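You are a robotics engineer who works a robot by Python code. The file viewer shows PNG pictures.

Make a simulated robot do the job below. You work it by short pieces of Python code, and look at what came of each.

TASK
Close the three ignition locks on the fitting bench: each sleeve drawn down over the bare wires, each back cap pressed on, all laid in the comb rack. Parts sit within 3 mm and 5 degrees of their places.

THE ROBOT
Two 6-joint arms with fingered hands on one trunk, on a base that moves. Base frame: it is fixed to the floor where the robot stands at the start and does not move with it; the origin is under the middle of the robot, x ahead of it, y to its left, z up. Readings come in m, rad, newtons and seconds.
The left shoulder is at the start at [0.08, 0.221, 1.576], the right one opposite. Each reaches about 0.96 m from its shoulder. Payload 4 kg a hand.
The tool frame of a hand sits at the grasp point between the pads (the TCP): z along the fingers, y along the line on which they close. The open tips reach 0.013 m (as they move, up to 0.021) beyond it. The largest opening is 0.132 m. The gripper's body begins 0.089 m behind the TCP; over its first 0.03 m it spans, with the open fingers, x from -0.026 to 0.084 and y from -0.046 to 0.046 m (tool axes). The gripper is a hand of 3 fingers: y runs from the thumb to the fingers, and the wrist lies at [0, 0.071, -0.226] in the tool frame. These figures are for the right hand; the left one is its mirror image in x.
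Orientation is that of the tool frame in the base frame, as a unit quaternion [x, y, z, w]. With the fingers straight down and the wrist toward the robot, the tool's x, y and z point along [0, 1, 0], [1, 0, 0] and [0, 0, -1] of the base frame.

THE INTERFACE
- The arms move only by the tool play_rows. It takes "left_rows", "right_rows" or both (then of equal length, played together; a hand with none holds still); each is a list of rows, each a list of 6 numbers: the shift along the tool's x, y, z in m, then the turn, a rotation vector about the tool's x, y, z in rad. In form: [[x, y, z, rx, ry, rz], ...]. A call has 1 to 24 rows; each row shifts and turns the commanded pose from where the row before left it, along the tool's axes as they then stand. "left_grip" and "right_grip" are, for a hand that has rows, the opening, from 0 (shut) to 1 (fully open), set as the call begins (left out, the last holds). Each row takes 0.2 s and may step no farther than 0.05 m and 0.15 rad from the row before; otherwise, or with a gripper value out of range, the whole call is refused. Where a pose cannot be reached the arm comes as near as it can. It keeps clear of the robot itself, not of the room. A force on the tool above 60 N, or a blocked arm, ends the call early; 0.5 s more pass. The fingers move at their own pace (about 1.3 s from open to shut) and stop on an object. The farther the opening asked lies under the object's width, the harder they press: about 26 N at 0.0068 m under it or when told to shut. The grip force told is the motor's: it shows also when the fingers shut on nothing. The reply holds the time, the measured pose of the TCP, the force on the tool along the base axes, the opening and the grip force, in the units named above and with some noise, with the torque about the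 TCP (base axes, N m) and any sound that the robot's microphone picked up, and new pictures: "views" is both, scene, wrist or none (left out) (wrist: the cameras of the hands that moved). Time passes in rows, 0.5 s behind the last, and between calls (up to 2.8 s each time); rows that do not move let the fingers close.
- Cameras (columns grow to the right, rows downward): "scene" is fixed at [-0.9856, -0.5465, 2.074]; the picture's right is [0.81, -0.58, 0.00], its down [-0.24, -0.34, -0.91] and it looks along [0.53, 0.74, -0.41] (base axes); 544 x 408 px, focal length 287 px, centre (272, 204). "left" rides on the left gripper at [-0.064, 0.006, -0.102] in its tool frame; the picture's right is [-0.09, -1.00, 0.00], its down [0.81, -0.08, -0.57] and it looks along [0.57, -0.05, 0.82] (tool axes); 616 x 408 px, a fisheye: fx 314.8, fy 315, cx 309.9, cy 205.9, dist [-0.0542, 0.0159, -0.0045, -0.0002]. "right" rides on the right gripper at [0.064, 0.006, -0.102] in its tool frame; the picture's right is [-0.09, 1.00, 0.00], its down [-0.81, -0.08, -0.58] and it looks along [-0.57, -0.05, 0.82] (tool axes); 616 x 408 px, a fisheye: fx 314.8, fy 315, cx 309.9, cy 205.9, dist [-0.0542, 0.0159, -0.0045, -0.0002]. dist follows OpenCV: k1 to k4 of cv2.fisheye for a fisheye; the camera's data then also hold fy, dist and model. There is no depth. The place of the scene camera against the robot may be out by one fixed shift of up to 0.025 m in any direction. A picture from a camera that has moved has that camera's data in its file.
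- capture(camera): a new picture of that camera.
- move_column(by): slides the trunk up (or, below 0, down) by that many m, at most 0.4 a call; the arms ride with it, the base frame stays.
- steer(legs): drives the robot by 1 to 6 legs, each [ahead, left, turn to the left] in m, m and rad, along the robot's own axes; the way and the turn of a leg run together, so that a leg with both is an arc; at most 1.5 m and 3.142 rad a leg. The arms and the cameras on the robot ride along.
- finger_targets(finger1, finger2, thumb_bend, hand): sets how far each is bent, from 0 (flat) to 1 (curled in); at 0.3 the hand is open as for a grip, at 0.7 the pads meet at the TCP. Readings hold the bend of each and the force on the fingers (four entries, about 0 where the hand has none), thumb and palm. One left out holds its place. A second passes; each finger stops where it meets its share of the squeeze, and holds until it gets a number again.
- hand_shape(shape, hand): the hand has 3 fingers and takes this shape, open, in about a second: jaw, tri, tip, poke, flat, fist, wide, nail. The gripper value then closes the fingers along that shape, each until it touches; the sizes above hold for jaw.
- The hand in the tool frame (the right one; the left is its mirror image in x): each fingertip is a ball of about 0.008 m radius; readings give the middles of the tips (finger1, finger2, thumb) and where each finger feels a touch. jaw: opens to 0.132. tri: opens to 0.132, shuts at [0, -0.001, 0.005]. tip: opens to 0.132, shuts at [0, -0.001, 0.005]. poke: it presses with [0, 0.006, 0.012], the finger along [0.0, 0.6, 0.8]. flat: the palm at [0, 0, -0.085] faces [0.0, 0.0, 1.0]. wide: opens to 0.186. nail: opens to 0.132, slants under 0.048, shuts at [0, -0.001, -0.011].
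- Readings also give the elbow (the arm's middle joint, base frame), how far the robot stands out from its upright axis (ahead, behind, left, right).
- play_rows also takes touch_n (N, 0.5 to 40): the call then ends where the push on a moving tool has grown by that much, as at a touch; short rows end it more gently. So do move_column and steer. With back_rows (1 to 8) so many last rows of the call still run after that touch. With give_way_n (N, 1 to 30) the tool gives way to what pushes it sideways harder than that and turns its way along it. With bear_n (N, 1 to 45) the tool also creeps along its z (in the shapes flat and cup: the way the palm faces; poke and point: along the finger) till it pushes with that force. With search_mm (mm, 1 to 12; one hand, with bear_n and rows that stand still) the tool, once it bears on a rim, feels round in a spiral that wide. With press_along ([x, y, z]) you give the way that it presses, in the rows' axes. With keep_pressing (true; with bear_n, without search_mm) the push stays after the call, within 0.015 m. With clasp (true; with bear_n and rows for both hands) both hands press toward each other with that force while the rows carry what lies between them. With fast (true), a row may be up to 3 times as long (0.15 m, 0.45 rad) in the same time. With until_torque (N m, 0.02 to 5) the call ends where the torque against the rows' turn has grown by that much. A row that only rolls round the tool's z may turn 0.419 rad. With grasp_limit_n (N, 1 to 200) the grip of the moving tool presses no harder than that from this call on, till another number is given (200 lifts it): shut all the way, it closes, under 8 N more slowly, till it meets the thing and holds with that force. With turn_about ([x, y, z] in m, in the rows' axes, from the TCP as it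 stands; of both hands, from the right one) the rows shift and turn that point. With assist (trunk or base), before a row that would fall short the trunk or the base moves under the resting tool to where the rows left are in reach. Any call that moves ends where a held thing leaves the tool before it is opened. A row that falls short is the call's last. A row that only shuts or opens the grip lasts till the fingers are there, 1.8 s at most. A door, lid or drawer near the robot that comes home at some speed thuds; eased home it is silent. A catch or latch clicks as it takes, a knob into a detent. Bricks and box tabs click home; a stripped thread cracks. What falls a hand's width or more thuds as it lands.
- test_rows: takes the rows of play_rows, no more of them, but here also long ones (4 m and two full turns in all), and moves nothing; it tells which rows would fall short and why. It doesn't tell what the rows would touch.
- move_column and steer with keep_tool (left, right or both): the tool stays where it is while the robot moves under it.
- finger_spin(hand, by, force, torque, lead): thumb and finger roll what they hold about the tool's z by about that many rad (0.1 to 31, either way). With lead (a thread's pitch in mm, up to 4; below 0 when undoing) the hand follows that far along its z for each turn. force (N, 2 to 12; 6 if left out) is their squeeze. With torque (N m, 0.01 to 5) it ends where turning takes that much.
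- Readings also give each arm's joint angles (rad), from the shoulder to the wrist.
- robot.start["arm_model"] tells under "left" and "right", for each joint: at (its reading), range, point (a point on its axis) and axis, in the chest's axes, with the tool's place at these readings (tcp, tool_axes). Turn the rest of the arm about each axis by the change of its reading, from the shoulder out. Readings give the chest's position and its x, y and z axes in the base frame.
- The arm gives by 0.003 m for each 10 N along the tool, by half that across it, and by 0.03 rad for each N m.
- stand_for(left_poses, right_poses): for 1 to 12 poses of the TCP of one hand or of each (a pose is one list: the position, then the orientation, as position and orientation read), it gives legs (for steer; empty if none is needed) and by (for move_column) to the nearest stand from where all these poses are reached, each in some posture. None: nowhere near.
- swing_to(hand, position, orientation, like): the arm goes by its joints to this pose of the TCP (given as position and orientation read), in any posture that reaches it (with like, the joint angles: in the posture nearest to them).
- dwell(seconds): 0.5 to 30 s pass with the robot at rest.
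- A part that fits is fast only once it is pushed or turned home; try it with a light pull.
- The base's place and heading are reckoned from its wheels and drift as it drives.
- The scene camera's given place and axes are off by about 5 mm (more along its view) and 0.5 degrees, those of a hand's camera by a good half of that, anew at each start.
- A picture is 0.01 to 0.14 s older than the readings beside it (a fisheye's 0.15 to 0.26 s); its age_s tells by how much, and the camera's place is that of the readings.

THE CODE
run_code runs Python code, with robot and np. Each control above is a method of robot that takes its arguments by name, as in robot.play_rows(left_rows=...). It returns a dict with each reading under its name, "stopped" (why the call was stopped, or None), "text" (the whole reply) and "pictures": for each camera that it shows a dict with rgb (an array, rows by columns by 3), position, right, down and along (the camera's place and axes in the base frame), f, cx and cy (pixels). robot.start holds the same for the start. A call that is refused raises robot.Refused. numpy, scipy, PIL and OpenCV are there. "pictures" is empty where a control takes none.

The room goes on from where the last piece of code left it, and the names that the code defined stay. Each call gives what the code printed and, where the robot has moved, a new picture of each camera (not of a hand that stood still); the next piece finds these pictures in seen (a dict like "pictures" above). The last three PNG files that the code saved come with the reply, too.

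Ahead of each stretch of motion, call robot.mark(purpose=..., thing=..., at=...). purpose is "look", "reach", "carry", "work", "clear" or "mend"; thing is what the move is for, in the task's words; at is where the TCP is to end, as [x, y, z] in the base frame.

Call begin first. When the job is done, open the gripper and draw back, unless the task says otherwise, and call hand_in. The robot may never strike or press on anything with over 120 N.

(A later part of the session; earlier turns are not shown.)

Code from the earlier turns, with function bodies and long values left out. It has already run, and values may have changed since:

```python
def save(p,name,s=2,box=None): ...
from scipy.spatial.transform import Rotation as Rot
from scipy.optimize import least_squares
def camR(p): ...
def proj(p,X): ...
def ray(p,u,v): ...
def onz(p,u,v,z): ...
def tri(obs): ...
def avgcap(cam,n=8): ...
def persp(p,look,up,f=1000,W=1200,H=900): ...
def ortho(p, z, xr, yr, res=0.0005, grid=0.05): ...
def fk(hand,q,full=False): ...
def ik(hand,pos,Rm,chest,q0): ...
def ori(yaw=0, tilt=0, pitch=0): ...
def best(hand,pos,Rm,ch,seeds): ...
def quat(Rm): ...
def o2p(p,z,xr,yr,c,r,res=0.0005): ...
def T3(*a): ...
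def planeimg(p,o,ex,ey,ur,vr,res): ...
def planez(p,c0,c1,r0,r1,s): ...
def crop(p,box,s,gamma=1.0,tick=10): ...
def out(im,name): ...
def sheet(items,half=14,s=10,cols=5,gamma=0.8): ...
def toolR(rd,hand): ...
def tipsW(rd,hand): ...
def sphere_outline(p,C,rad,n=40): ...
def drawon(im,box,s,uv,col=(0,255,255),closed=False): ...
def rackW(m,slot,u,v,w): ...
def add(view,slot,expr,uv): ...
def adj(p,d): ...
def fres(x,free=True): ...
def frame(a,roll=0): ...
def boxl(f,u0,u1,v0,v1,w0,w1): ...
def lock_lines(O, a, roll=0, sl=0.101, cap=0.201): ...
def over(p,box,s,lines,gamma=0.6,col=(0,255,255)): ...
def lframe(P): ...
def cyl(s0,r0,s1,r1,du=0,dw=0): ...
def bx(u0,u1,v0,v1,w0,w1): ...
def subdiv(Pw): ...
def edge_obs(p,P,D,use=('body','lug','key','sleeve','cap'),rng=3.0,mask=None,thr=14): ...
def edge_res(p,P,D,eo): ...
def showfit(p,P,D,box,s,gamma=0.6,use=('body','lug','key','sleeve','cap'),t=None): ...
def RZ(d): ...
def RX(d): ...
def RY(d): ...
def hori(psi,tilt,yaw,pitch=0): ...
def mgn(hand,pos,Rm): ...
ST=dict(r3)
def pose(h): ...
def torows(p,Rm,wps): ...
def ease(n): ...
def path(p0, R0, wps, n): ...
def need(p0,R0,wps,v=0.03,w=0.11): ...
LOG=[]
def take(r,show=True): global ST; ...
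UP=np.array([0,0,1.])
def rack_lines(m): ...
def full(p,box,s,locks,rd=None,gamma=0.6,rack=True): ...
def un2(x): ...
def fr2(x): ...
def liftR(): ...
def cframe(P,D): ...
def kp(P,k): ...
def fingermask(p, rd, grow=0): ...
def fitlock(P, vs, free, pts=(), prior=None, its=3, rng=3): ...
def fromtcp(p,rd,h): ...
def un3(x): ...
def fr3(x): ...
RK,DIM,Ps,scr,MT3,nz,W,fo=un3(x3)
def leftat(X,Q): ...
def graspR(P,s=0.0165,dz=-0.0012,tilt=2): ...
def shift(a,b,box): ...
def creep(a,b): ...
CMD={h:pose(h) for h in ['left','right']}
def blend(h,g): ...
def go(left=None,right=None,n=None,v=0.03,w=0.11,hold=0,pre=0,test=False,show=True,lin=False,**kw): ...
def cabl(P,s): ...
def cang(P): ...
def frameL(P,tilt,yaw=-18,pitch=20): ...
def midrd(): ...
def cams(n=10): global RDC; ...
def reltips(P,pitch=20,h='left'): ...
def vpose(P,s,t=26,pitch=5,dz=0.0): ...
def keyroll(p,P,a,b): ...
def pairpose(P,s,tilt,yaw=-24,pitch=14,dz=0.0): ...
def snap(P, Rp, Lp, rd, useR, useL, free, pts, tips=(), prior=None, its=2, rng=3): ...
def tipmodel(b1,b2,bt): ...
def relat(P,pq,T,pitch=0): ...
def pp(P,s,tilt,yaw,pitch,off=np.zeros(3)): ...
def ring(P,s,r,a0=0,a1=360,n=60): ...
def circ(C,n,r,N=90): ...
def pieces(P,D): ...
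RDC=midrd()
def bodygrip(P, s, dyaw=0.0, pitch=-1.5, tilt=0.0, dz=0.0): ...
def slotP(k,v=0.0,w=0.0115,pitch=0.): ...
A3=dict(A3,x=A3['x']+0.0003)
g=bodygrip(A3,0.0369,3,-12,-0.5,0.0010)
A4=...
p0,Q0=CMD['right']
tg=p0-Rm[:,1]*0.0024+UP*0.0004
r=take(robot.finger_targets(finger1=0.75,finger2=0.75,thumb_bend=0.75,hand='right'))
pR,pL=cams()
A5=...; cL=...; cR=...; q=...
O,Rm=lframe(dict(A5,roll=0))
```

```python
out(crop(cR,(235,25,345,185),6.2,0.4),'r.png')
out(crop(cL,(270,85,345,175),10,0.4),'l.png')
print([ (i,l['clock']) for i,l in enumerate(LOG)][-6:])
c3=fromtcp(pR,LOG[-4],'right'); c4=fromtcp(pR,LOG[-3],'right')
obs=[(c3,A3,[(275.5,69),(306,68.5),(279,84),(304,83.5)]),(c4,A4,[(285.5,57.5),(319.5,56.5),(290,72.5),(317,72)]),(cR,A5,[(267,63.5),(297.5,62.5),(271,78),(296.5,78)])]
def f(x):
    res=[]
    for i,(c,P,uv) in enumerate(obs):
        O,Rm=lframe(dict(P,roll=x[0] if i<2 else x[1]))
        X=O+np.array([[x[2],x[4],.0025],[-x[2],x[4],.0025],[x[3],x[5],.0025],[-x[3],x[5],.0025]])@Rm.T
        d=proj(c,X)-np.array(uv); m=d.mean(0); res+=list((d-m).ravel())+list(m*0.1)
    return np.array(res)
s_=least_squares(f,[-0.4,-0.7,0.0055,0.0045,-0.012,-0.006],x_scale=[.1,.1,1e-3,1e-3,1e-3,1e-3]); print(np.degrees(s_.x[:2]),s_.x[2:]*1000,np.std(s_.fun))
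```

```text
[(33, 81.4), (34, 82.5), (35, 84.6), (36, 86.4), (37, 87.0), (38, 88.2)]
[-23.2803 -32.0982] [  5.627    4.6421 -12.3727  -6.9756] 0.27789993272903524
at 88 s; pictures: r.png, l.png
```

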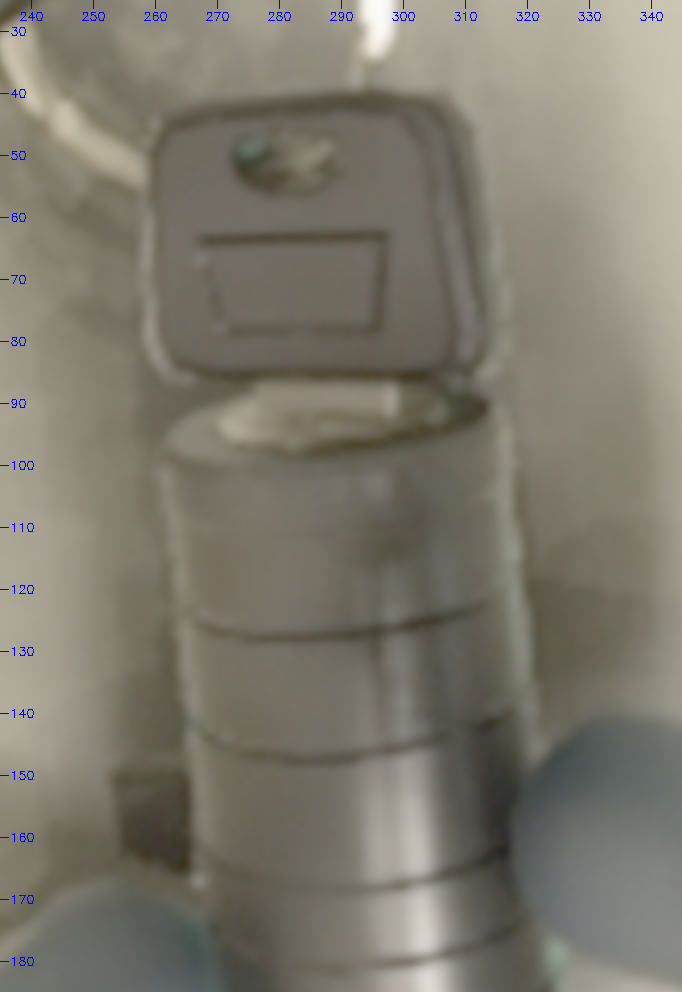

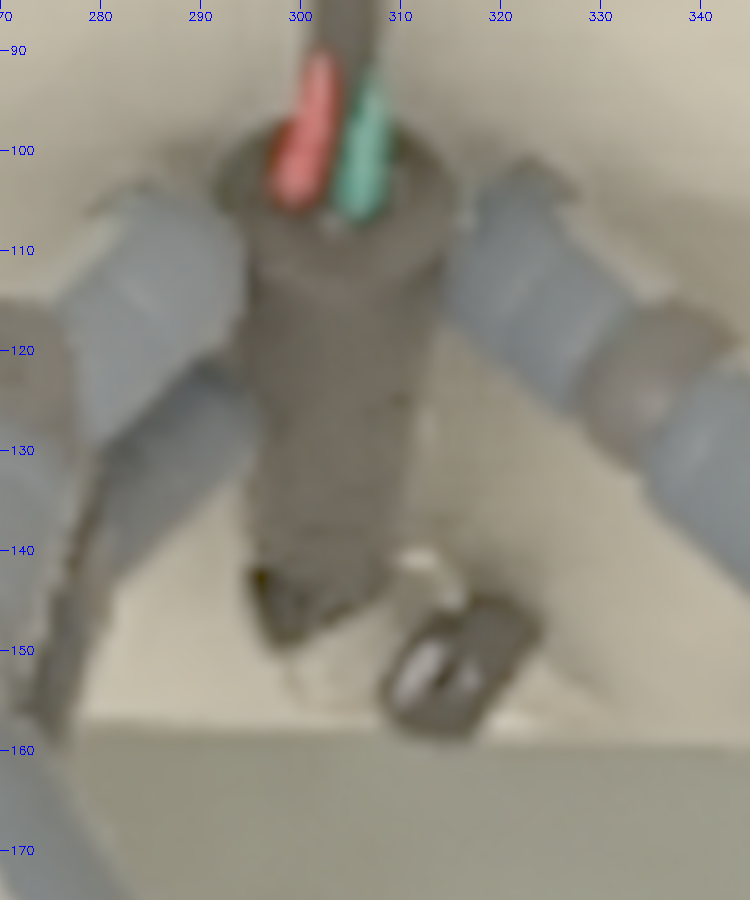

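```python
A5=dict(A5,roll=np.radians(-32),by=0.,bp=np.radians(-1.5),x=A5['x']+0.0004,yaw=np.radians(9.3))
def inhand(P,rd=None):
    rd=rd or RDC; O,Rm=lframe(P)
    return Rm.T@(np.array(rd['right_position'])-O),Rm.T@toolR(rd,'right')
def holdat(P,G):
    O,Rm=lframe(P); return O+Rm@G[0],Rm@G[1]
def lockat(G,pq,P):
    Rm=pq[1]@G[1].T; O=pq[0]-Rm@G[0]; e=Rot.from_matrix(Rm).as_euler('ZXY')
    return dict(P,x=O[0],y=O[1],z=O[2],yaw=e[0],pitch=e[1],roll=-e[2])
G=inhand(A5)
w1=holdat(dict(A5,z=0.835,pitch=np.radians(3),roll=np.radians(-24),yaw=np.radians(8)),G)
w2=holdat(dict(A5,x=0.86,y=0.004,z=0.885,pitch=np.radians(9),roll=np.radians(-8),yaw=np.radians(5)),G)
w3=holdat(dict(slotP(2,-0.02,0.078,9)),G)
print([round(mgn('right',*w),3) for w in (w1,w2,w3,holdat(slotP(2),G),holdat(slotP(2,0.002,0.032,7),G))])
robot.mark(purpose='carry',thing='first ignition lock to the comb rack',at=holdat(slotP(2),G)[0].tolist())
r=go(right=[w1,w2,w3],n=16)
pR,pL=cams()
Pn=lockat(G,(RDC['right_position'],toolR(RDC,'right')),dict(A5,bp=np.radians(-15)))
out(full(pR,(0,0,616,408),2,[Pn],None,gamma=0.7),'r.png'); out(full(pL,(0,0,616,408),2,[Pn],None,gamma=0.7),'l.png')
```

```text
[np.float64(0.071), np.float64(0.176), np.float64(0.2), np.float64(0.491), np.float64(0.357)]
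t 92.7 stopped: None ["right joints allow a turn about the tool's z of: [5.934, 0.0]"]
  left [0.8002, 0.1601, 0.9599] F [-0.7, 0.6, 0.8] T [0.02, 0.0, -0.02] gap 0.0368 grip 0.0 ff [0.0, 0.1, 0.0, 0.0, 0.0, 0.0] bend [0.59, 0.59, 0.59]
  right [1.0146, 0.0566, 0.8921] F [0.7, -0.4, -1.3] T [0.0, -0.01, -0.02] gap 0.0216 grip 5.9 ff [3.3, 2.9, 0.1, 0.1, 5.6, 0.0] bend [0.69, 0.68, 0.64]
  err right [-1.3 -0.3 -1.9] [-0.18  0.26  0.32]
at 93 s; pictures: scene, right, r.png, l.png
```

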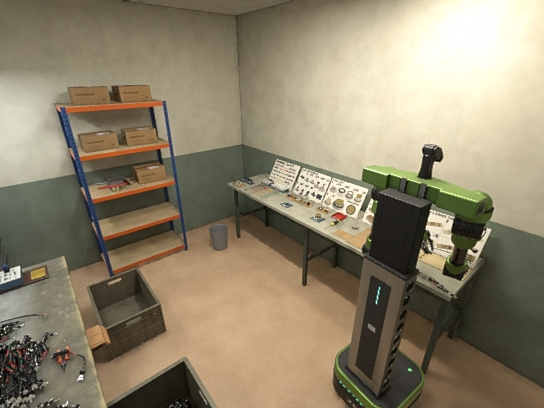

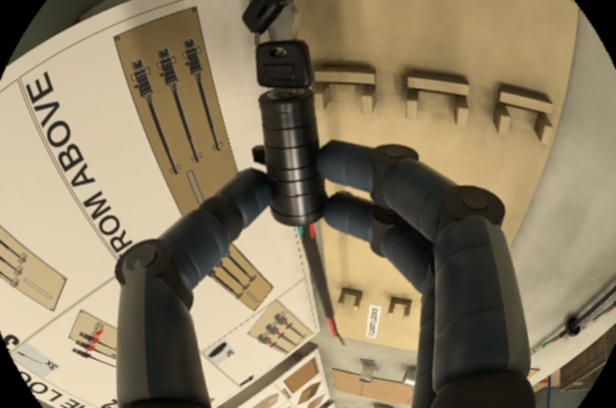

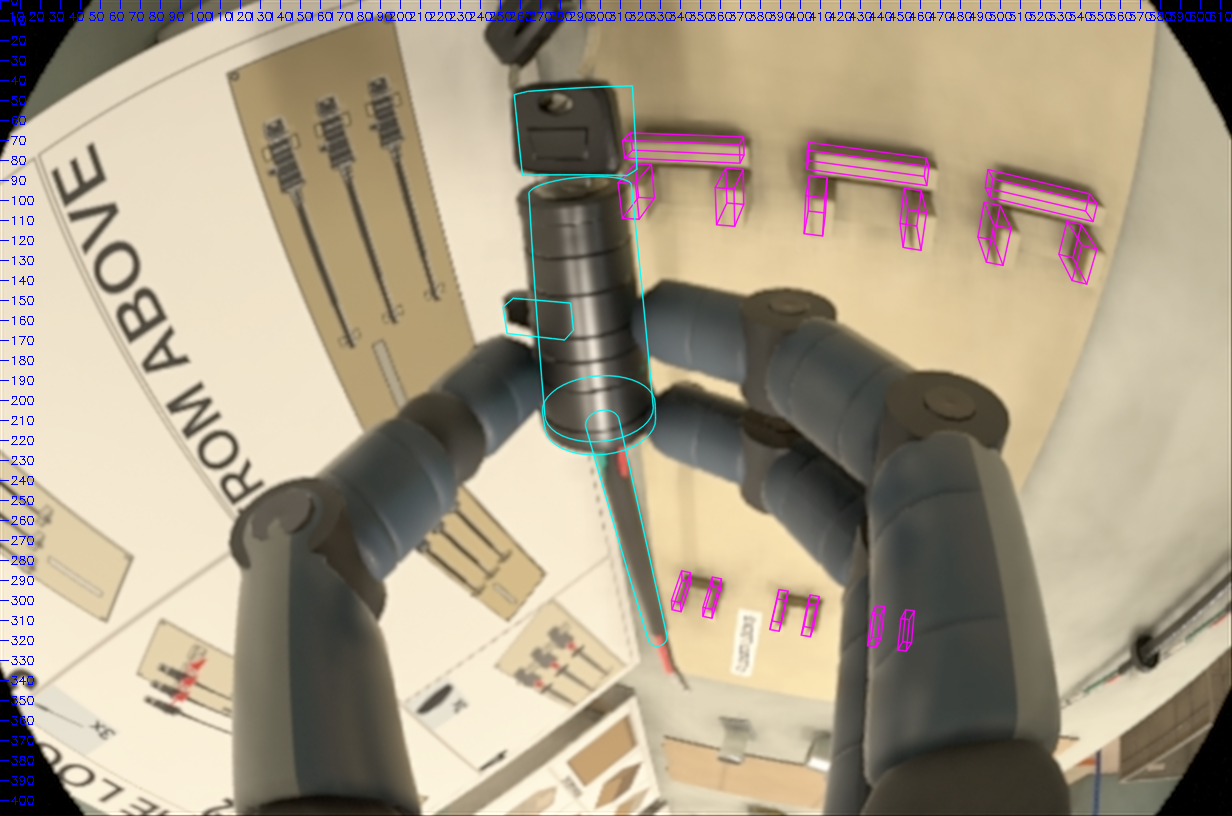

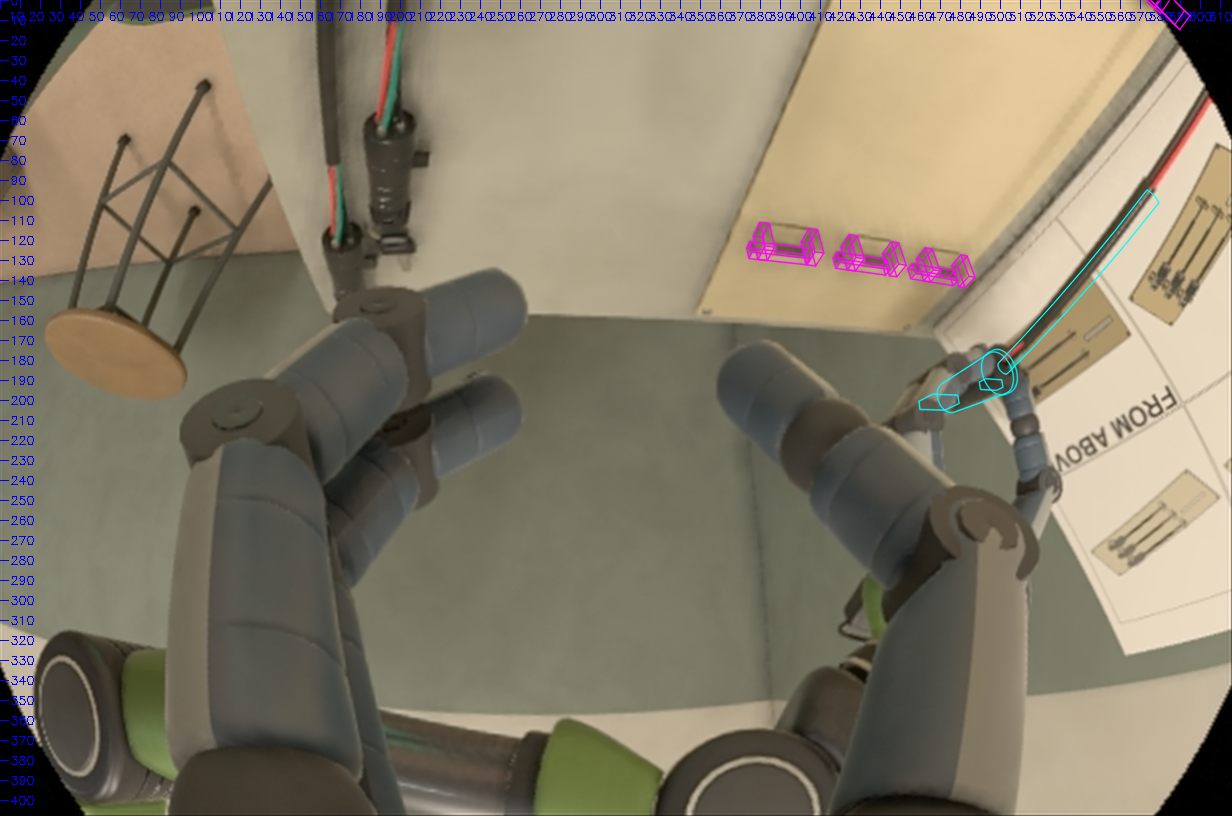

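```python
A6,q,cR,cL=snap(Pn,pR,pL,RDC,('body','key','sleeve','cap','lug'),('sleeve',),['x','y','z','yaw','pitch','by','bp'],[('R','sb',330,319),('L','sb',575,94)],prior=dict(y=0.003,z=0.002,pitch=0.04),its=3,rng=4)
out(full(cR,(230,20,480,360),3,[A6],q,gamma=0.55),'r.png'); out(full(cL,(360,60,616,230),4.5,[A6],q,gamma=0.55),'l.png')
O,Rm=lframe(dict(A6,roll=0)); print((tipsW(q,'right')-O)@Rm*1000, ST['right_touch'],ST['right_fingertips'])
```

```text
{'x': 1.0141, 'y': 0.0225, 'z': 0.8821, 'yaw': -9.9, 'pitch': 7.8, 'roll': -0.2, 'sl': 0.051, 'cap': 0.0945, 'by': 15.1, 'bp': -14.6, 'shut': 1.0} rms 0.59 dl [ 0.0003 -0.      0.0004  0.0009 -0.0009 -0.0006]
[[-11.9461  19.9685  -0.3272]
 [-18.3366  43.828   -0.8434]
 [ 17.8914  41.227    8.0117]] [[0.0118, 0.0061, 0.0042], [-0.0104, 0.0066, 0.0037], [0.0005, -0.0157, 0.008]] [[0.0125, 0.0123, 0.0027], [-0.0122, 0.0121, 0.0032], [0.0002, -0.0231, 0.0054]]
at 93 s; pictures: r.png, l.png
```

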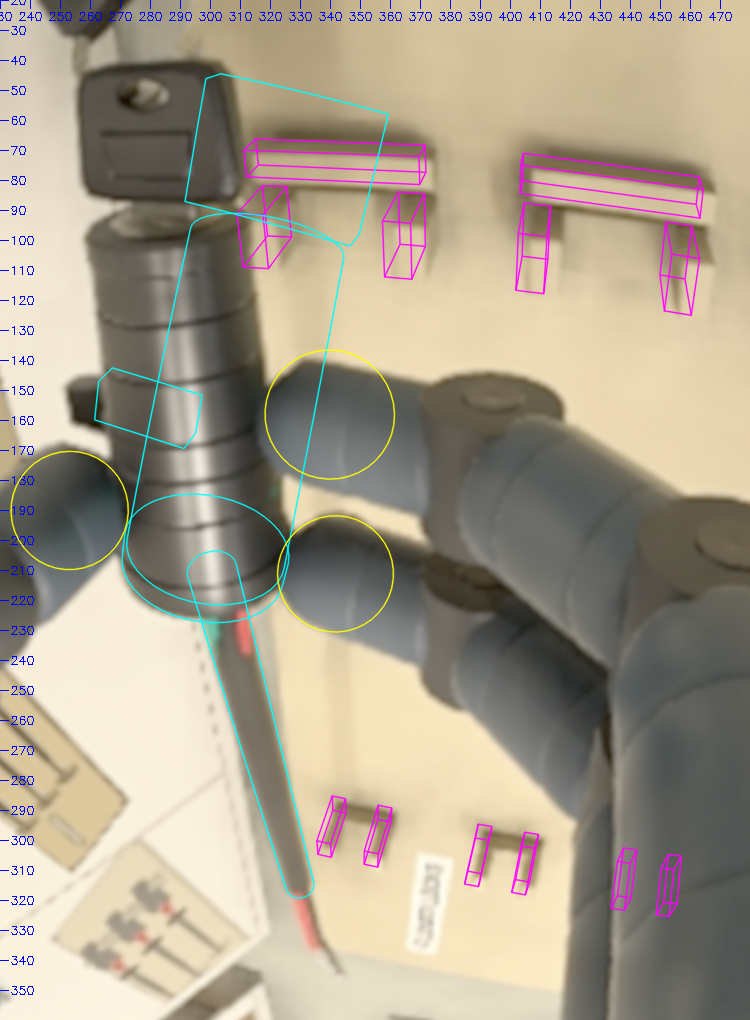

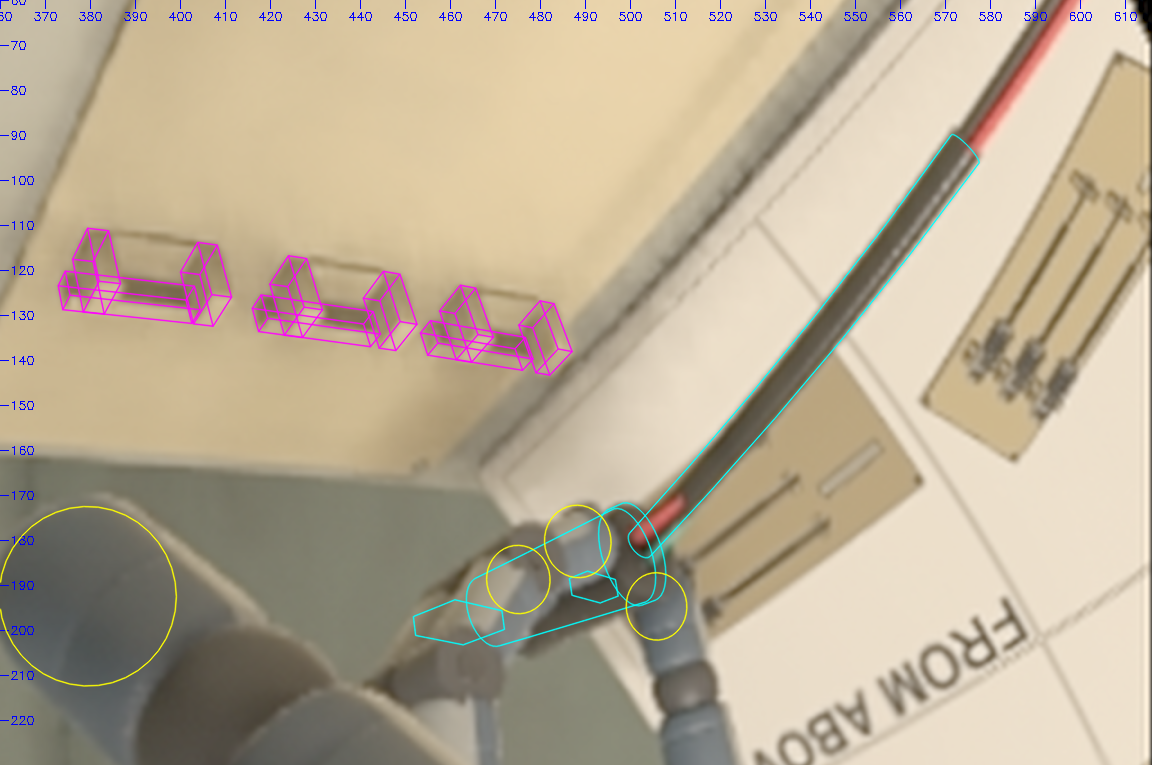

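```python
DIM.update(rf=0.0097,rb=0.0114,rc=0.0120,c0=0.0448,c1=0.0493,k0=0.0036,k1=0.0195,kw=0.0094)
A6,q,cR,cL=snap(dict(Pn,yaw=np.radians(5)),pR,pL,RDC,('body','key','sleeve','cap'),('sleeve',),['x','y','z','yaw','pitch','by','bp'],[('R','sb',330,319),('L','sb',575,94),('R','front',284.5,96)],prior=dict(y=0.003,z=0.002,pitch=0.04,yaw=0.03,by=0.03),its=3,rng=3)
out(full(cR,(230,20,400,240),4.5,[A6],q,gamma=0.55),'r.png'); out(crop(cR,(300,50,480,140),6.5,0.9),'r2.png'); out(crop(cR,(320,270,420,330),10,0.9),'r3.png')
O,Rm=lframe(dict(A6,roll=0)); print((tipsW(q,'right')-O)@Rm*1000)
def keyfit(c,P,uv):
    def f(x):
        O,Rm=lframe(dict(P,roll=x[0]))
        X=O+np.array([[.00563,-.0124,.0025],[-.00563,-.0124,.0025],[.00464,-.007,.0025],[-.00464,-.007,.0025]])@Rm.T
        d=proj(c,X)-np.array(uv); m=d.mean(0); return np.r_[(d-m).ravel(),m*0.2]
    s=least_squares(f,[P['roll']]); return np.degrees(s.x[0]),np.round(s.fun,1)
print(keyfit(cR,A6,[(263.5,64),(293.5,64.5),(267.5,79),(292,79.5)]))
```

```text
{'x': 1.0265, 'y': 0.0215, 'z': 0.8821, 'yaw': 5.8, 'pitch': 8.6, 'roll': -0.2, 'sl': 0.051, 'cap': 0.0945, 'by': -0.7, 'bp': -14.9, 'shut': 1.0} rms 0.49 dl [ 0.0003 -0.0003  0.001   0.0021 -0.0018 -0.0024]
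[[-18.384   24.6873  -1.2553]
 [-18.1119  49.3731  -2.2117]
 [ 15.7353  37.323    8.1229]]
(np.float64(-1.9745326130427272), array([ 0.2,  1.3, -0.5, -1. ,  0.4,  0.6, -0.2, -0.8,  0.2, -0.4]))
at 93 s; pictures: r.png, r2.png, r3.png
```

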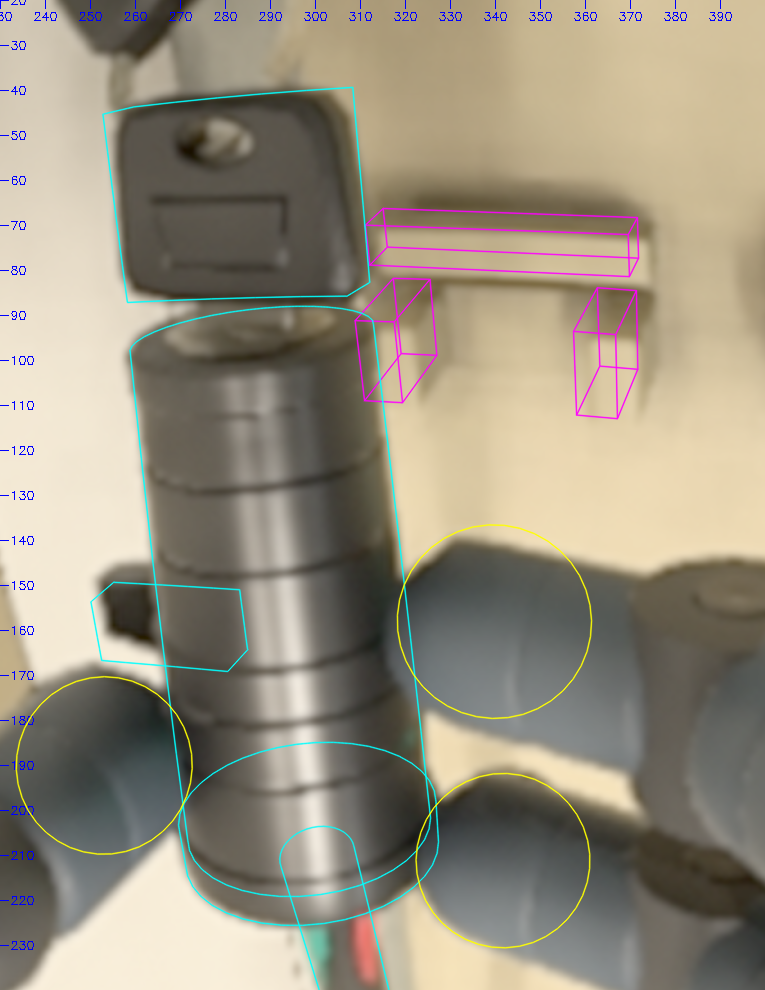

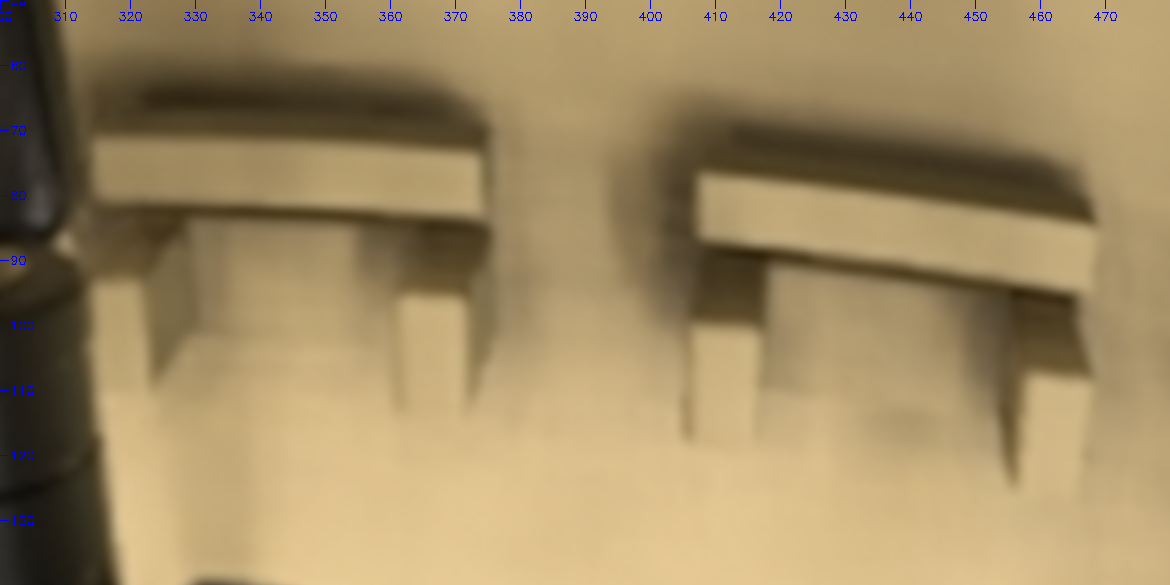

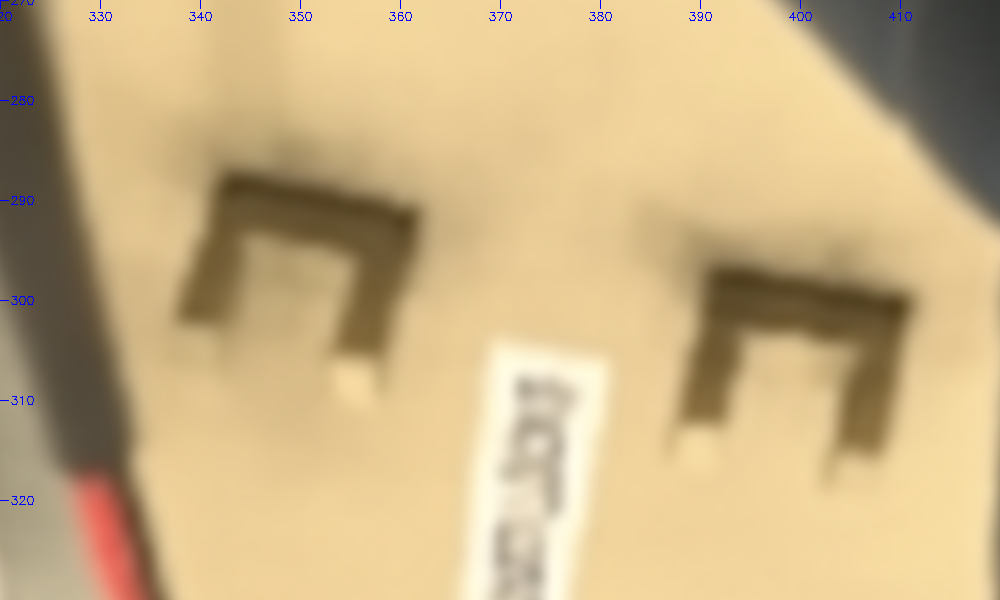

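```python
def rackpts(m,k,kind):
    if kind=='stop': return [rackW(m,k,m['sw'],-m['st'],m['sh']),rackW(m,k,-m['sw'],-m['st'],m['sh']),rackW(m,k,m['sw'],0,m['sh']),rackW(m,k,-m['sw'],0,m['sh'])]
    if kind=='post': return [rackW(m,k,u,m['v0'],m['h']) for u in (m['g']+m['t'],m['g'],-m['g'],-m['g']-m['t'])]
    if kind=='fork': return [rackW(m,k,u,m['v2'],m['fh']) for u in (m['fg']+m['ft'],m['fg'],-m['fg'],-m['fg']-m['ft'])]
def fitrack(c,obs,free=('x0','y0','z0','yaw'),m0=None):
    m0=m0 or RK
    def f(x):
        m=dict(m0); m.update(zip(free,x)); res=[]
        for k,kind,uv in obs:
            for X,u in zip(rackpts(m,k,kind),uv):
                if u is not None: res+=list(proj(c,X)-u)
        return np.r_[res,[(m[k]-m0[k])/(0.02 if k=='yaw' else 0.003) for k in free]]
    s=least_squares(f,[m0[k] for k in free],x_scale=1e-3); m=dict(m0); m.update(zip(free,s.x))
    print({k:round((m[k]-RK[k])*(57.3 if k=='yaw' else 1000),2) for k in free},'rms',np.std(s.fun).round(2)); return m
ob=[(2,'stop',[(314.5,71),(373.5,73.5),(314.5,81),(374,83.5)]),(1,'stop',[(407.5,76.5),(468.5,85),(407.5,86.5),(468,95)]),
    (2,'post',[(312.8,92.8),(321.5,93),(361.5,95.3),(371.5,95.5)]),(1,'post',[(406.5,99.5),(416.5,100.3),(457.5,107),(467.5,108.3)]),
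    (2,'fork',[(338,302),(342,302.5),(353.5,305.3),(358.3,305.8)]),(1,'fork',[(388,312.3),(392.7,312.7),(403.7,315.3),(408,315.7)])]
M=fitrack(cR,ob); M2=fitrack(cR,ob,('x0','y0','z0','yaw','g','t','v0','st','sw','h','v2','fg','p'))
def inrack(m,k,X):
    c,s=np.cos(m['yaw']),np.sin(m['yaw']); d=np.array(X)-rackW(m,k,0,0,0); return np.round(np.array([c*d[0]+s*d[1],-s*d[0]+c*d[1],d[2]])*1000,1)
for nm,X in [('front',kp(A6,'front')),('back',kp(A6,'back')),('sb',kp(A6,'sb')),('223',cabl(A6,0.223))]: print(nm,inrack(M,2,X))
for a,b in [((335.5,336),(606,45))]: pass
```

```text
{'x0': np.float64(-2.43), 'y0': np.float64(0.21), 'z0': np.float64(1.19), 'yaw': np.float64(0.05)} rms 0.38
{'x0': np.float64(-2.42), 'y0': np.float64(0.57), 'z0': np.float64(0.89), 'yaw': np.float64(0.05), 'g': np.float64(-0.03), 't': np.float64(0.25), 'v0': np.float64(0.12), 'st': np.float64(0.36), 'sw': np.float64(0.14), 'h': np.float64(-1.03), 'v2': np.float64(0.46), 'fg': np.float64(-0.11), 'p': np.float64(0.1)} rms 0.27
front [  3.9 -19.8  74.5]
back [ 2.6 26.2 81.5]
sb [  0.4 156.6  67. ]
223 [ -0.3 201.5  62. ]
at 93 s; pictures: none, as the robot has not moved
```

```python
def slotP(k,v=0.0,w=0.0115,pitch=0.,m=None,u=0.,dyaw=0.):
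    m=m or RK; X=rackW(m,k,u,v,w); return dict(x=X[0],y=X[1],z=X[2],yaw=m['yaw']+np.radians(dyaw),pitch=np.radians(pitch),roll=0.,by=0.,bp=0.,sl=0.051,cap=0.045,shut=1)
def cmdfix(pq):
    # the pose to command so that the estimate (mid of command and reading) lands on pq
    d=CMD['right'][0]-np.array(RDC['right_position']); dR=CMD['right'][1]@toolR(RDC,'right').T
    return pq[0]+d,dR@pq[1]
G=inhand(dict(A6,roll=np.radians(-2)))
w4=cmdfix(holdat(slotP(2,0.003,0.031,11,M,dyaw=0.6),G)); print(mgn('right',*w4))
r=go(right=[w4],n=7)
pR,pL=cams()
Pn=lockat(G,(RDC['right_position'],toolR(RDC,'right')),A6)
out(full(pR,(220,10,480,400),2.6,[Pn],None,gamma=0.6),'r.png'); out(full(pL,(380,20,616,200),4.5,[Pn],None,gamma=0.7),'l.png')
```

```text
0.39463897416140137
t 94.7 stopped: None ["right joints allow a turn about the tool's z of: [5.934, -0.175]"]
  left [0.8002, 0.1602, 0.9599] F [-0.3, 0.5, 0.1] T [0.01, 0.0, 0.01] gap 0.0368 grip 0.2 ff [0.1, 0.0, 0.0, 0.0, 0.1, 0.1] bend [0.59, 0.59, 0.59]
  right [1.0119, 0.0806, 0.8509] F [-0.2, -0.2, -0.8] T [-0.04, 0.02, -0.01] gap 0.0216 grip 5.4 ff [3.2, 2.8, 0.1, 0.0, 5.6, 0.0] bend [0.69, 0.68, 0.64]
  err right [ 1.4  1.5 -0.4] [0.14 0.11 0.25]
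at 95 s; pictures: scene, right, r.png, l.png
```

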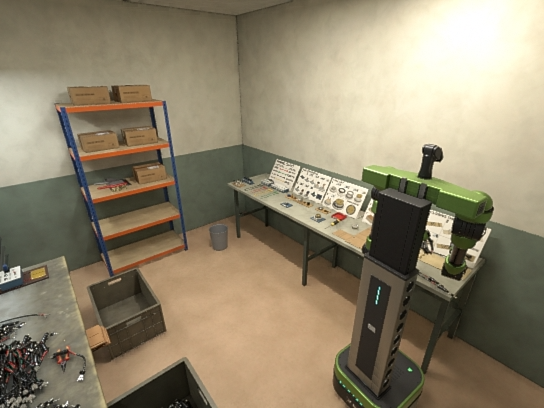

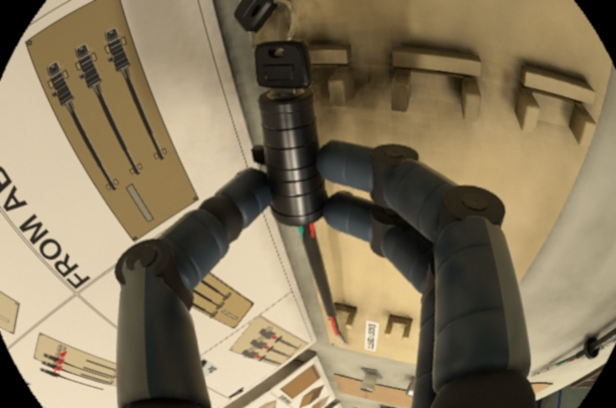

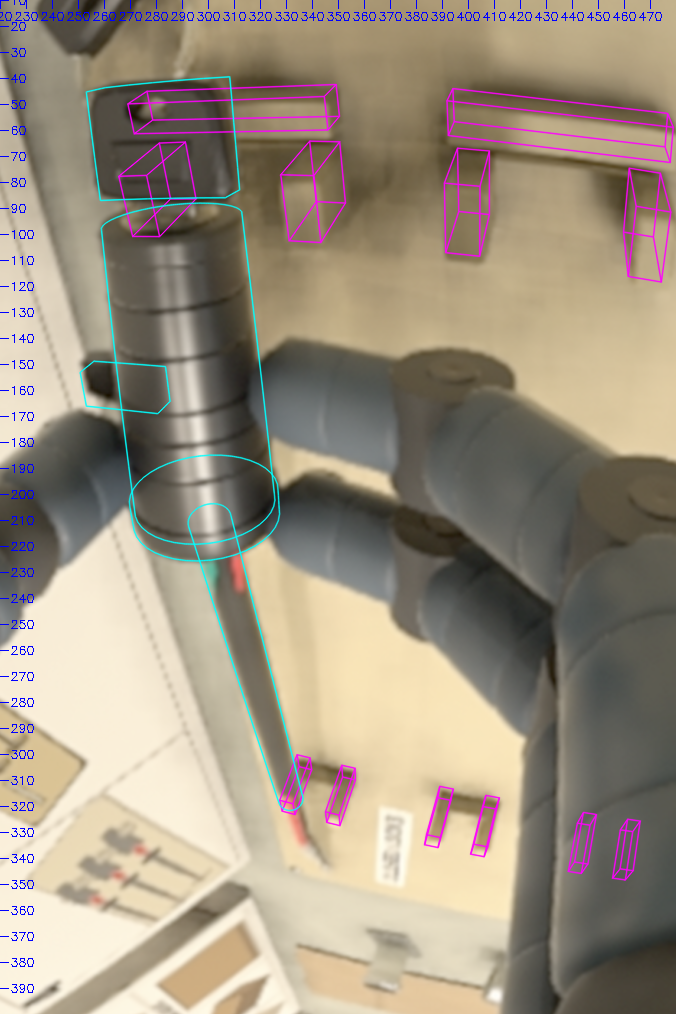

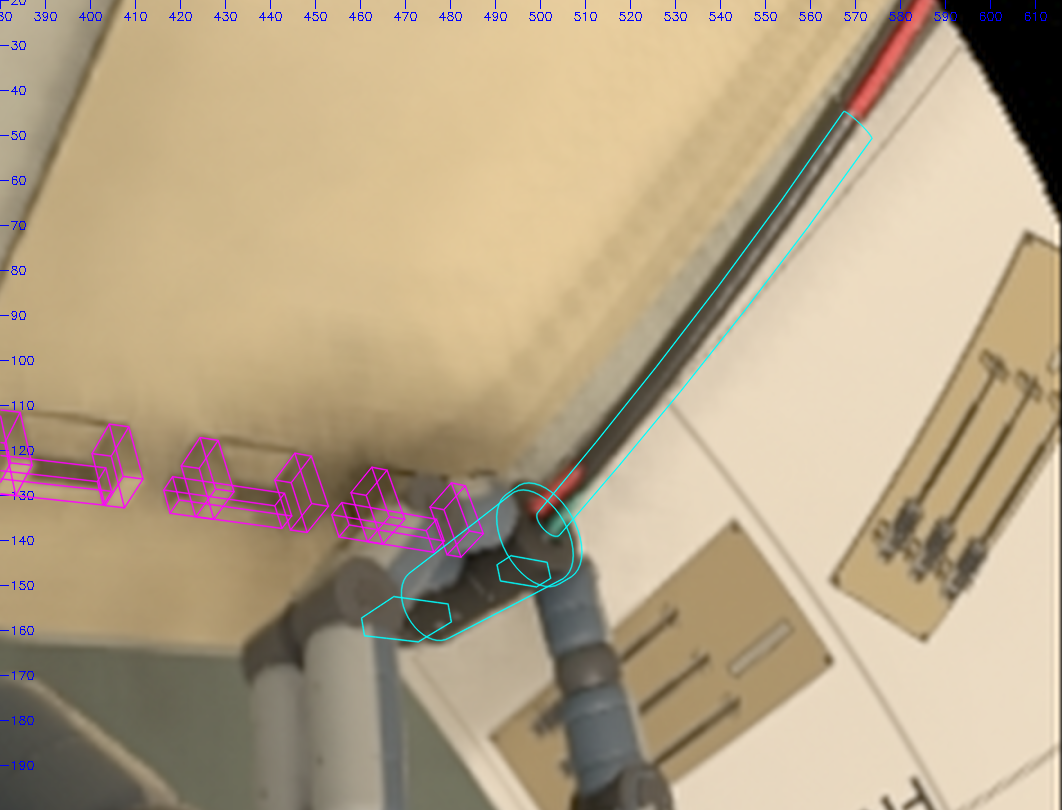

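```python
A7,q,cR,cL=snap(Pn,pR,pL,RDC,('body','key','sleeve','cap'),('sleeve',),['x','y','z','yaw','pitch','by','bp'],[('R','sb',332,318),('L','sb',568.5,44),('R','front',284.5,96)],prior=dict(y=0.003,z=0.002,pitch=0.03,yaw=0.02,by=0.02),its=3,rng=3)
out(crop(cR,(290,30,500,130),5.8,0.8),'r2.png'); out(crop(cR,(310,285,420,355),10,0.8),'r3.png')
```

```text
{'x': 1.0228, 'y': 0.0456, 'z': 0.8385, 'yaw': 5.3, 'pitch': 11.3, 'roll': 0.1, 'sl': 0.051, 'cap': 0.0945, 'by': -1.1, 'bp': -15.2, 'shut': 1.0} rms 0.41 dl [ 0.0008 -0.0003  0.0013  0.0017 -0.0031 -0.0022]
at 95 s; pictures: r2.png, r3.png
```

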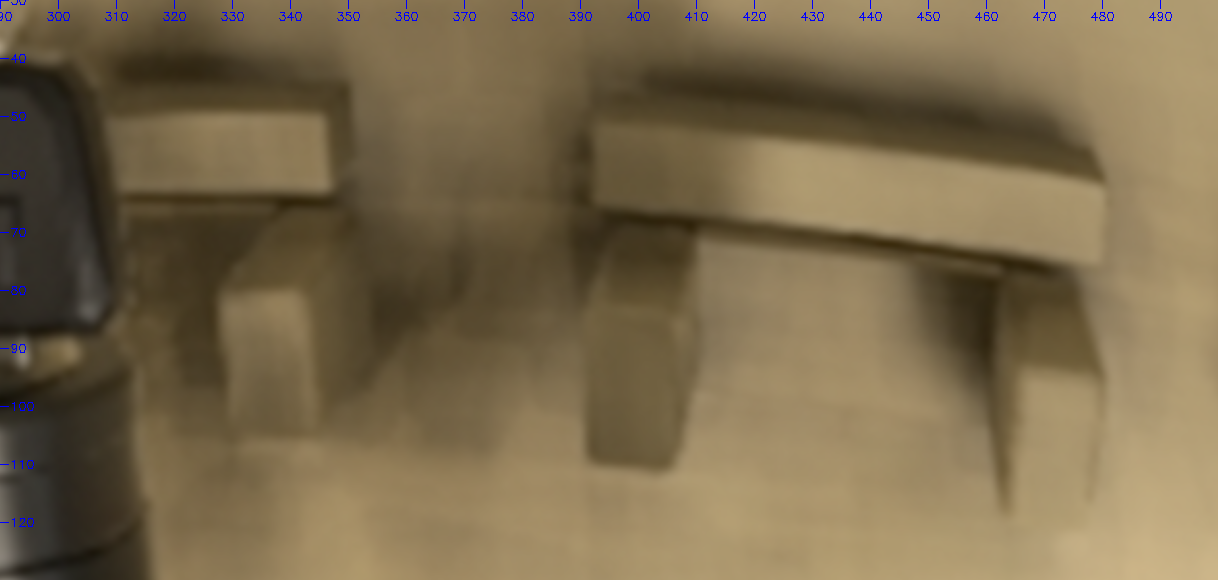

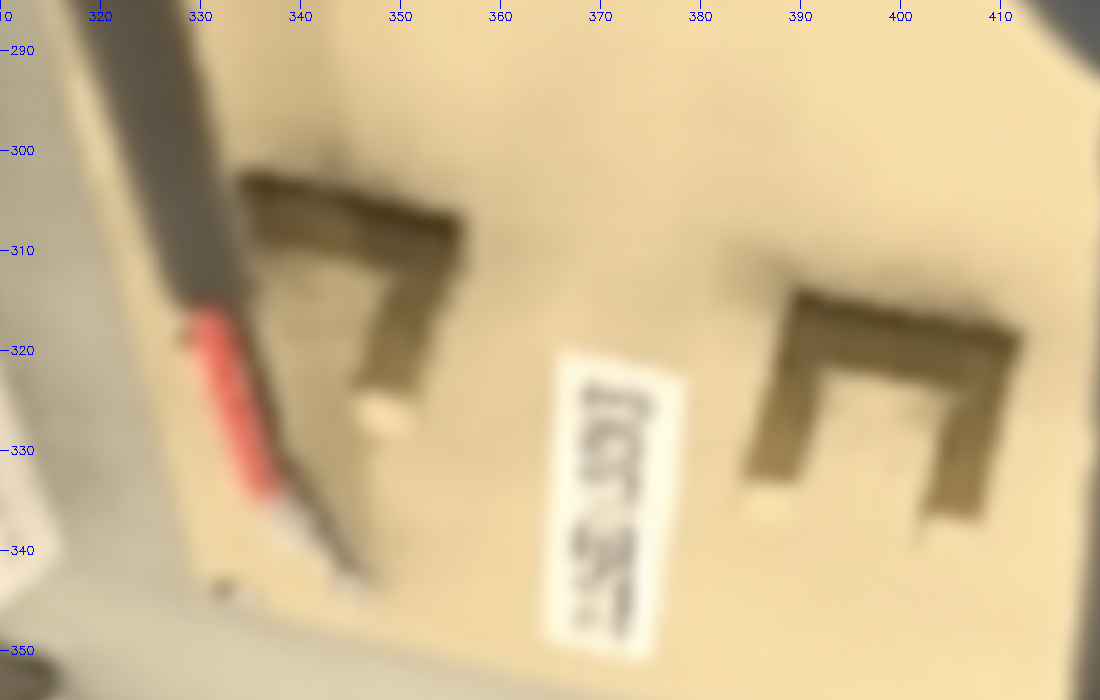

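```python
RKS={k:M2[k] for k in ('g','t','v0','st','sw','h','v2','fg','p')}; RK.update(RKS)
ob=[(2,'stop',[None,(346.3,49.3),None,(347.3,62.8)]),(1,'stop',[(392.5,50.3),(480.5,61.5),(392,65),(480,76)]),
    (2,'post',[None,None,(328,80.3),(342.7,80)]),(1,'post',[(391.5,82),(407.5,83.8),(465,93),(480,94.3)]),
    (2,'fork',[(328,319.5),None,(345.5,324),(351.5,324.7)]),(1,'fork',[(384.3,332.7),(389.7,333.2),(402.3,336.3),(407.7,337)])]
M=fitrack(cR,ob)
for nm,X in [('front',kp(A7,'front')),('back',kp(A7,'back')),('sb',kp(A7,'sb')),('220',cabl(A7,0.220))]: print(nm,inrack(M,2,X))
print([inrack(M,2,X) for X in tipsW(q,'right')])
for uv in [(337,334),(345.5,343)]:
    for w in (0.003,0.015,0.028): print(uv,inrack(M,2,onz(cR,*uv,M['z0']+w)))
```

```text
{'x0': np.float64(-0.64), 'y0': np.float64(0.93), 'z0': np.float64(0.96), 'yaw': np.float64(0.07)} rms 0.52
front [ 0.   3.9 31.2]
back [-0.8 49.5 40.3]
sb [ -1.  180.5  31.4]
220 [ -1.  222.6  28.6]
[array([-17.2,  29.1,  34.7]), array([-19.1,  52.2,  38.4]), array([14.5, 38.5, 47.4])]
(337, 334) [ 13.1 296.8   3. ]
(337, 334) [  6.6 263.   15. ]
(337, 334) [ -0.4 226.4  28. ]
(345.5, 343) [  4.  321.5   3. ]
(345.5, 343) [ -1.5 285.3  15. ]
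(345.5, 343) [ -7.5 246.   28. ]
at 95 s; pictures: none, as the robot has not moved
```

```python
G=inhand(dict(A7,roll=np.radians(-1.5)))
w5=cmdfix(holdat(slotP(2,0.0025,0.021,5,M,dyaw=0.8),G)); w6=cmdfix(holdat(slotP(2,0.0008,0.0112,0,M,dyaw=0.8),G))
r=go(right=[w5,w6],n=9,touch_n=3)
print(r['right_touch'])
pR,pL=cams()
Pn=lockat(G,(RDC['right_position'],toolR(RDC,'right')),dict(A7,bp=np.radians(-1.5)))
out(full(pR,(220,0,500,400),2.6,[Pn],None,gamma=0.6),'r.png'); out(full(pL,(380,0,616,180),4.5,[Pn],None,gamma=0.7),'l.png')
print(inrack(M,2,kp(Pn,'front')),inrack(M,2,kp(Pn,'back')))
```

```text
t 97.0 stopped: None ["right joints allow a turn about the tool's z of: [5.76, -0.175]"]
  left [0.8, 0.1604, 0.9599] F [-0.3, 0.5, -1.0] T [0.01, -0.03, -0.02] gap 0.0368 grip 0.1 ff [0.0, 0.0, 0.0, 0.0, 0.0, 0.1] bend [0.59, 0.59, 0.59]
  right [1.0108, 0.0789, 0.8239] F [1.1, 0.0, 2.3] T [-0.03, -0.02, 0.0] gap 0.0212 grip 6.0 ff [2.9, 2.5, 0.0, 0.0, 6.8, 0.1] bend [0.7, 0.68, 0.64]
  err right [-0.1  0.8 -0. ] [-0.1  -0.09 -0.11]
[[0.012, 0.0051, 0.004], [-0.0116, 0.0054, 0.0042], [-0.0005, -0.0162, 0.0067]]
[-0.7  0.6 11.5] [-1.2 47.2 11.4]
at 97 s; pictures: scene, right, r.png, l.png
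```

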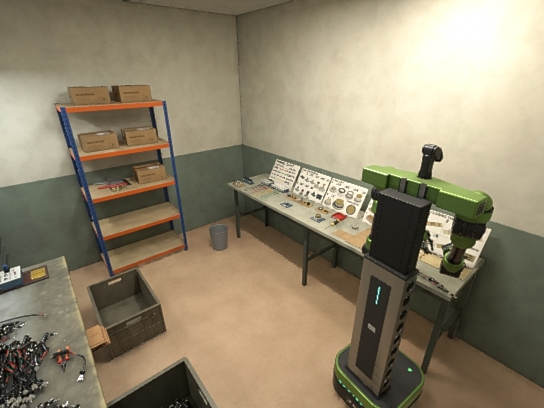

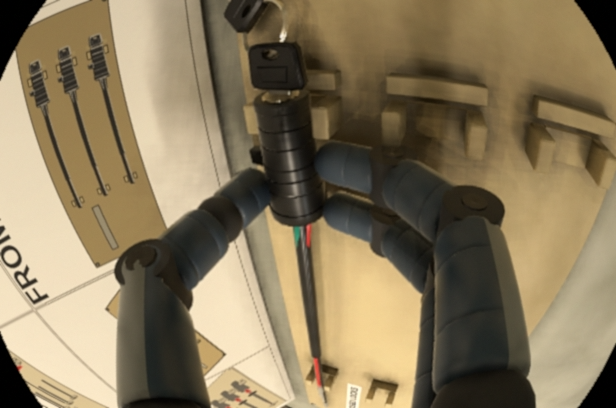

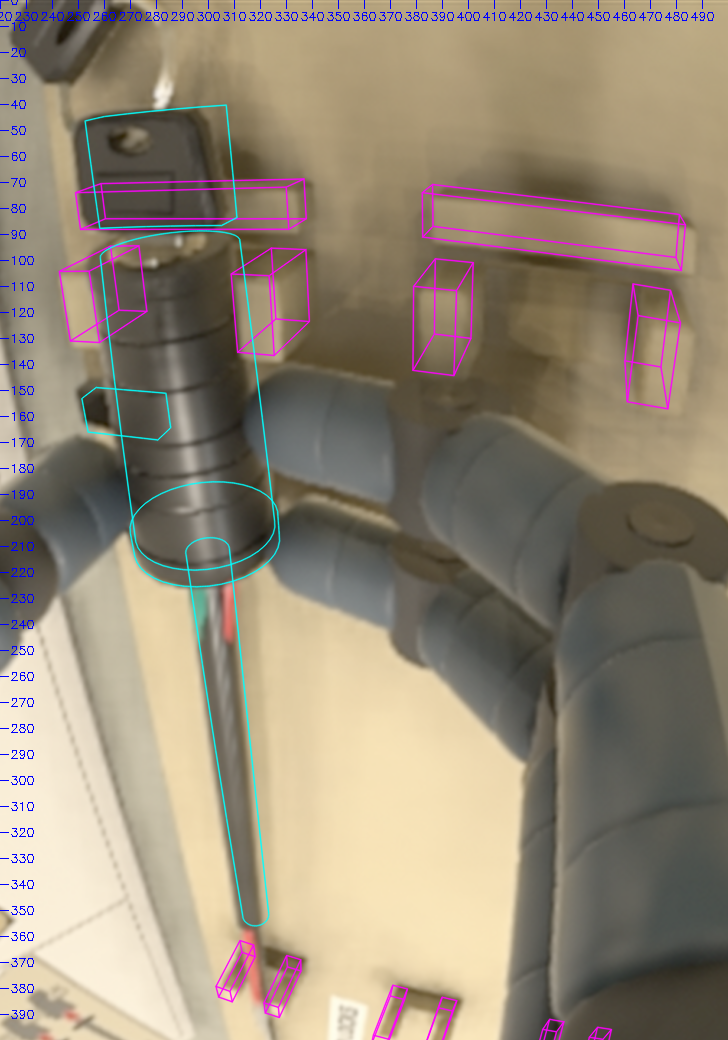

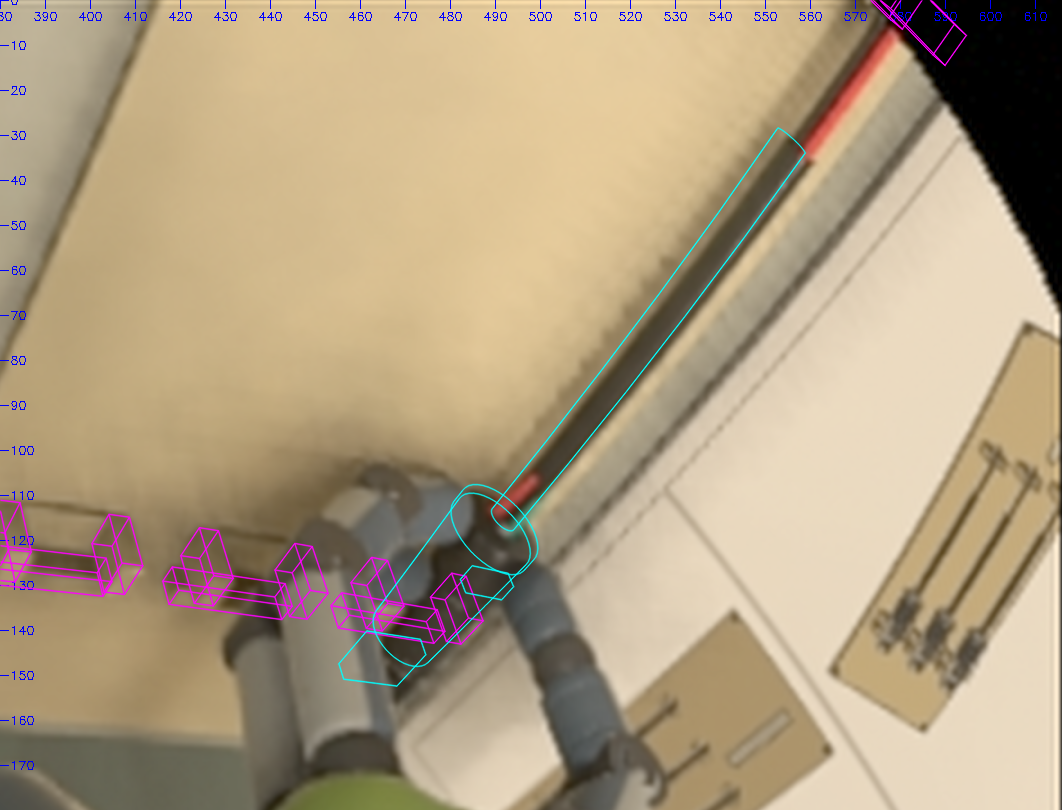

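```python
A8,q,cR,cL=snap(Pn,pR,pL,RDC,('body','key','sleeve','cap'),('sleeve',),['x','y','z','yaw','pitch','by','bp'],[('R','sb',315.5,357),('L','sb',558,33),('R','front',281,97)],prior=dict(y=0.003,z=0.002,pitch=0.06,yaw=0.02,by=0.02),its=3,rng=3)
out(crop(cR,(215,0,365,180),6,0.5),'r.png'); out(crop(cR,(370,60,500,170),7,0.7),'r2.png'); out(crop(cL,(440,95,520,170),11,0.5),'l.png')
print(inrack(M,2,kp(A8,'front')),inrack(M,2,kp(A8,'back')),inrack(M,2,kp(A8,'sb')))
```

```text
{'x': 1.0239, 'y': 0.0428, 'z': 0.8195, 'yaw': 6.1, 'pitch': -1.7, 'roll': 0.1, 'sl': 0.051, 'cap': 0.0945, 'by': -2.0, 'bp': 2.1, 'shut': 1.0} rms 0.36 dl [ 0.     -0.0001  0.0001  0.0013 -0.0001 -0.0015]
[ 1.   1.  12.2] [-0.6 47.6 10.8] [ -0.3 178.8  11.7]
at 97 s; pictures: r.png, r2.png, l.png
```

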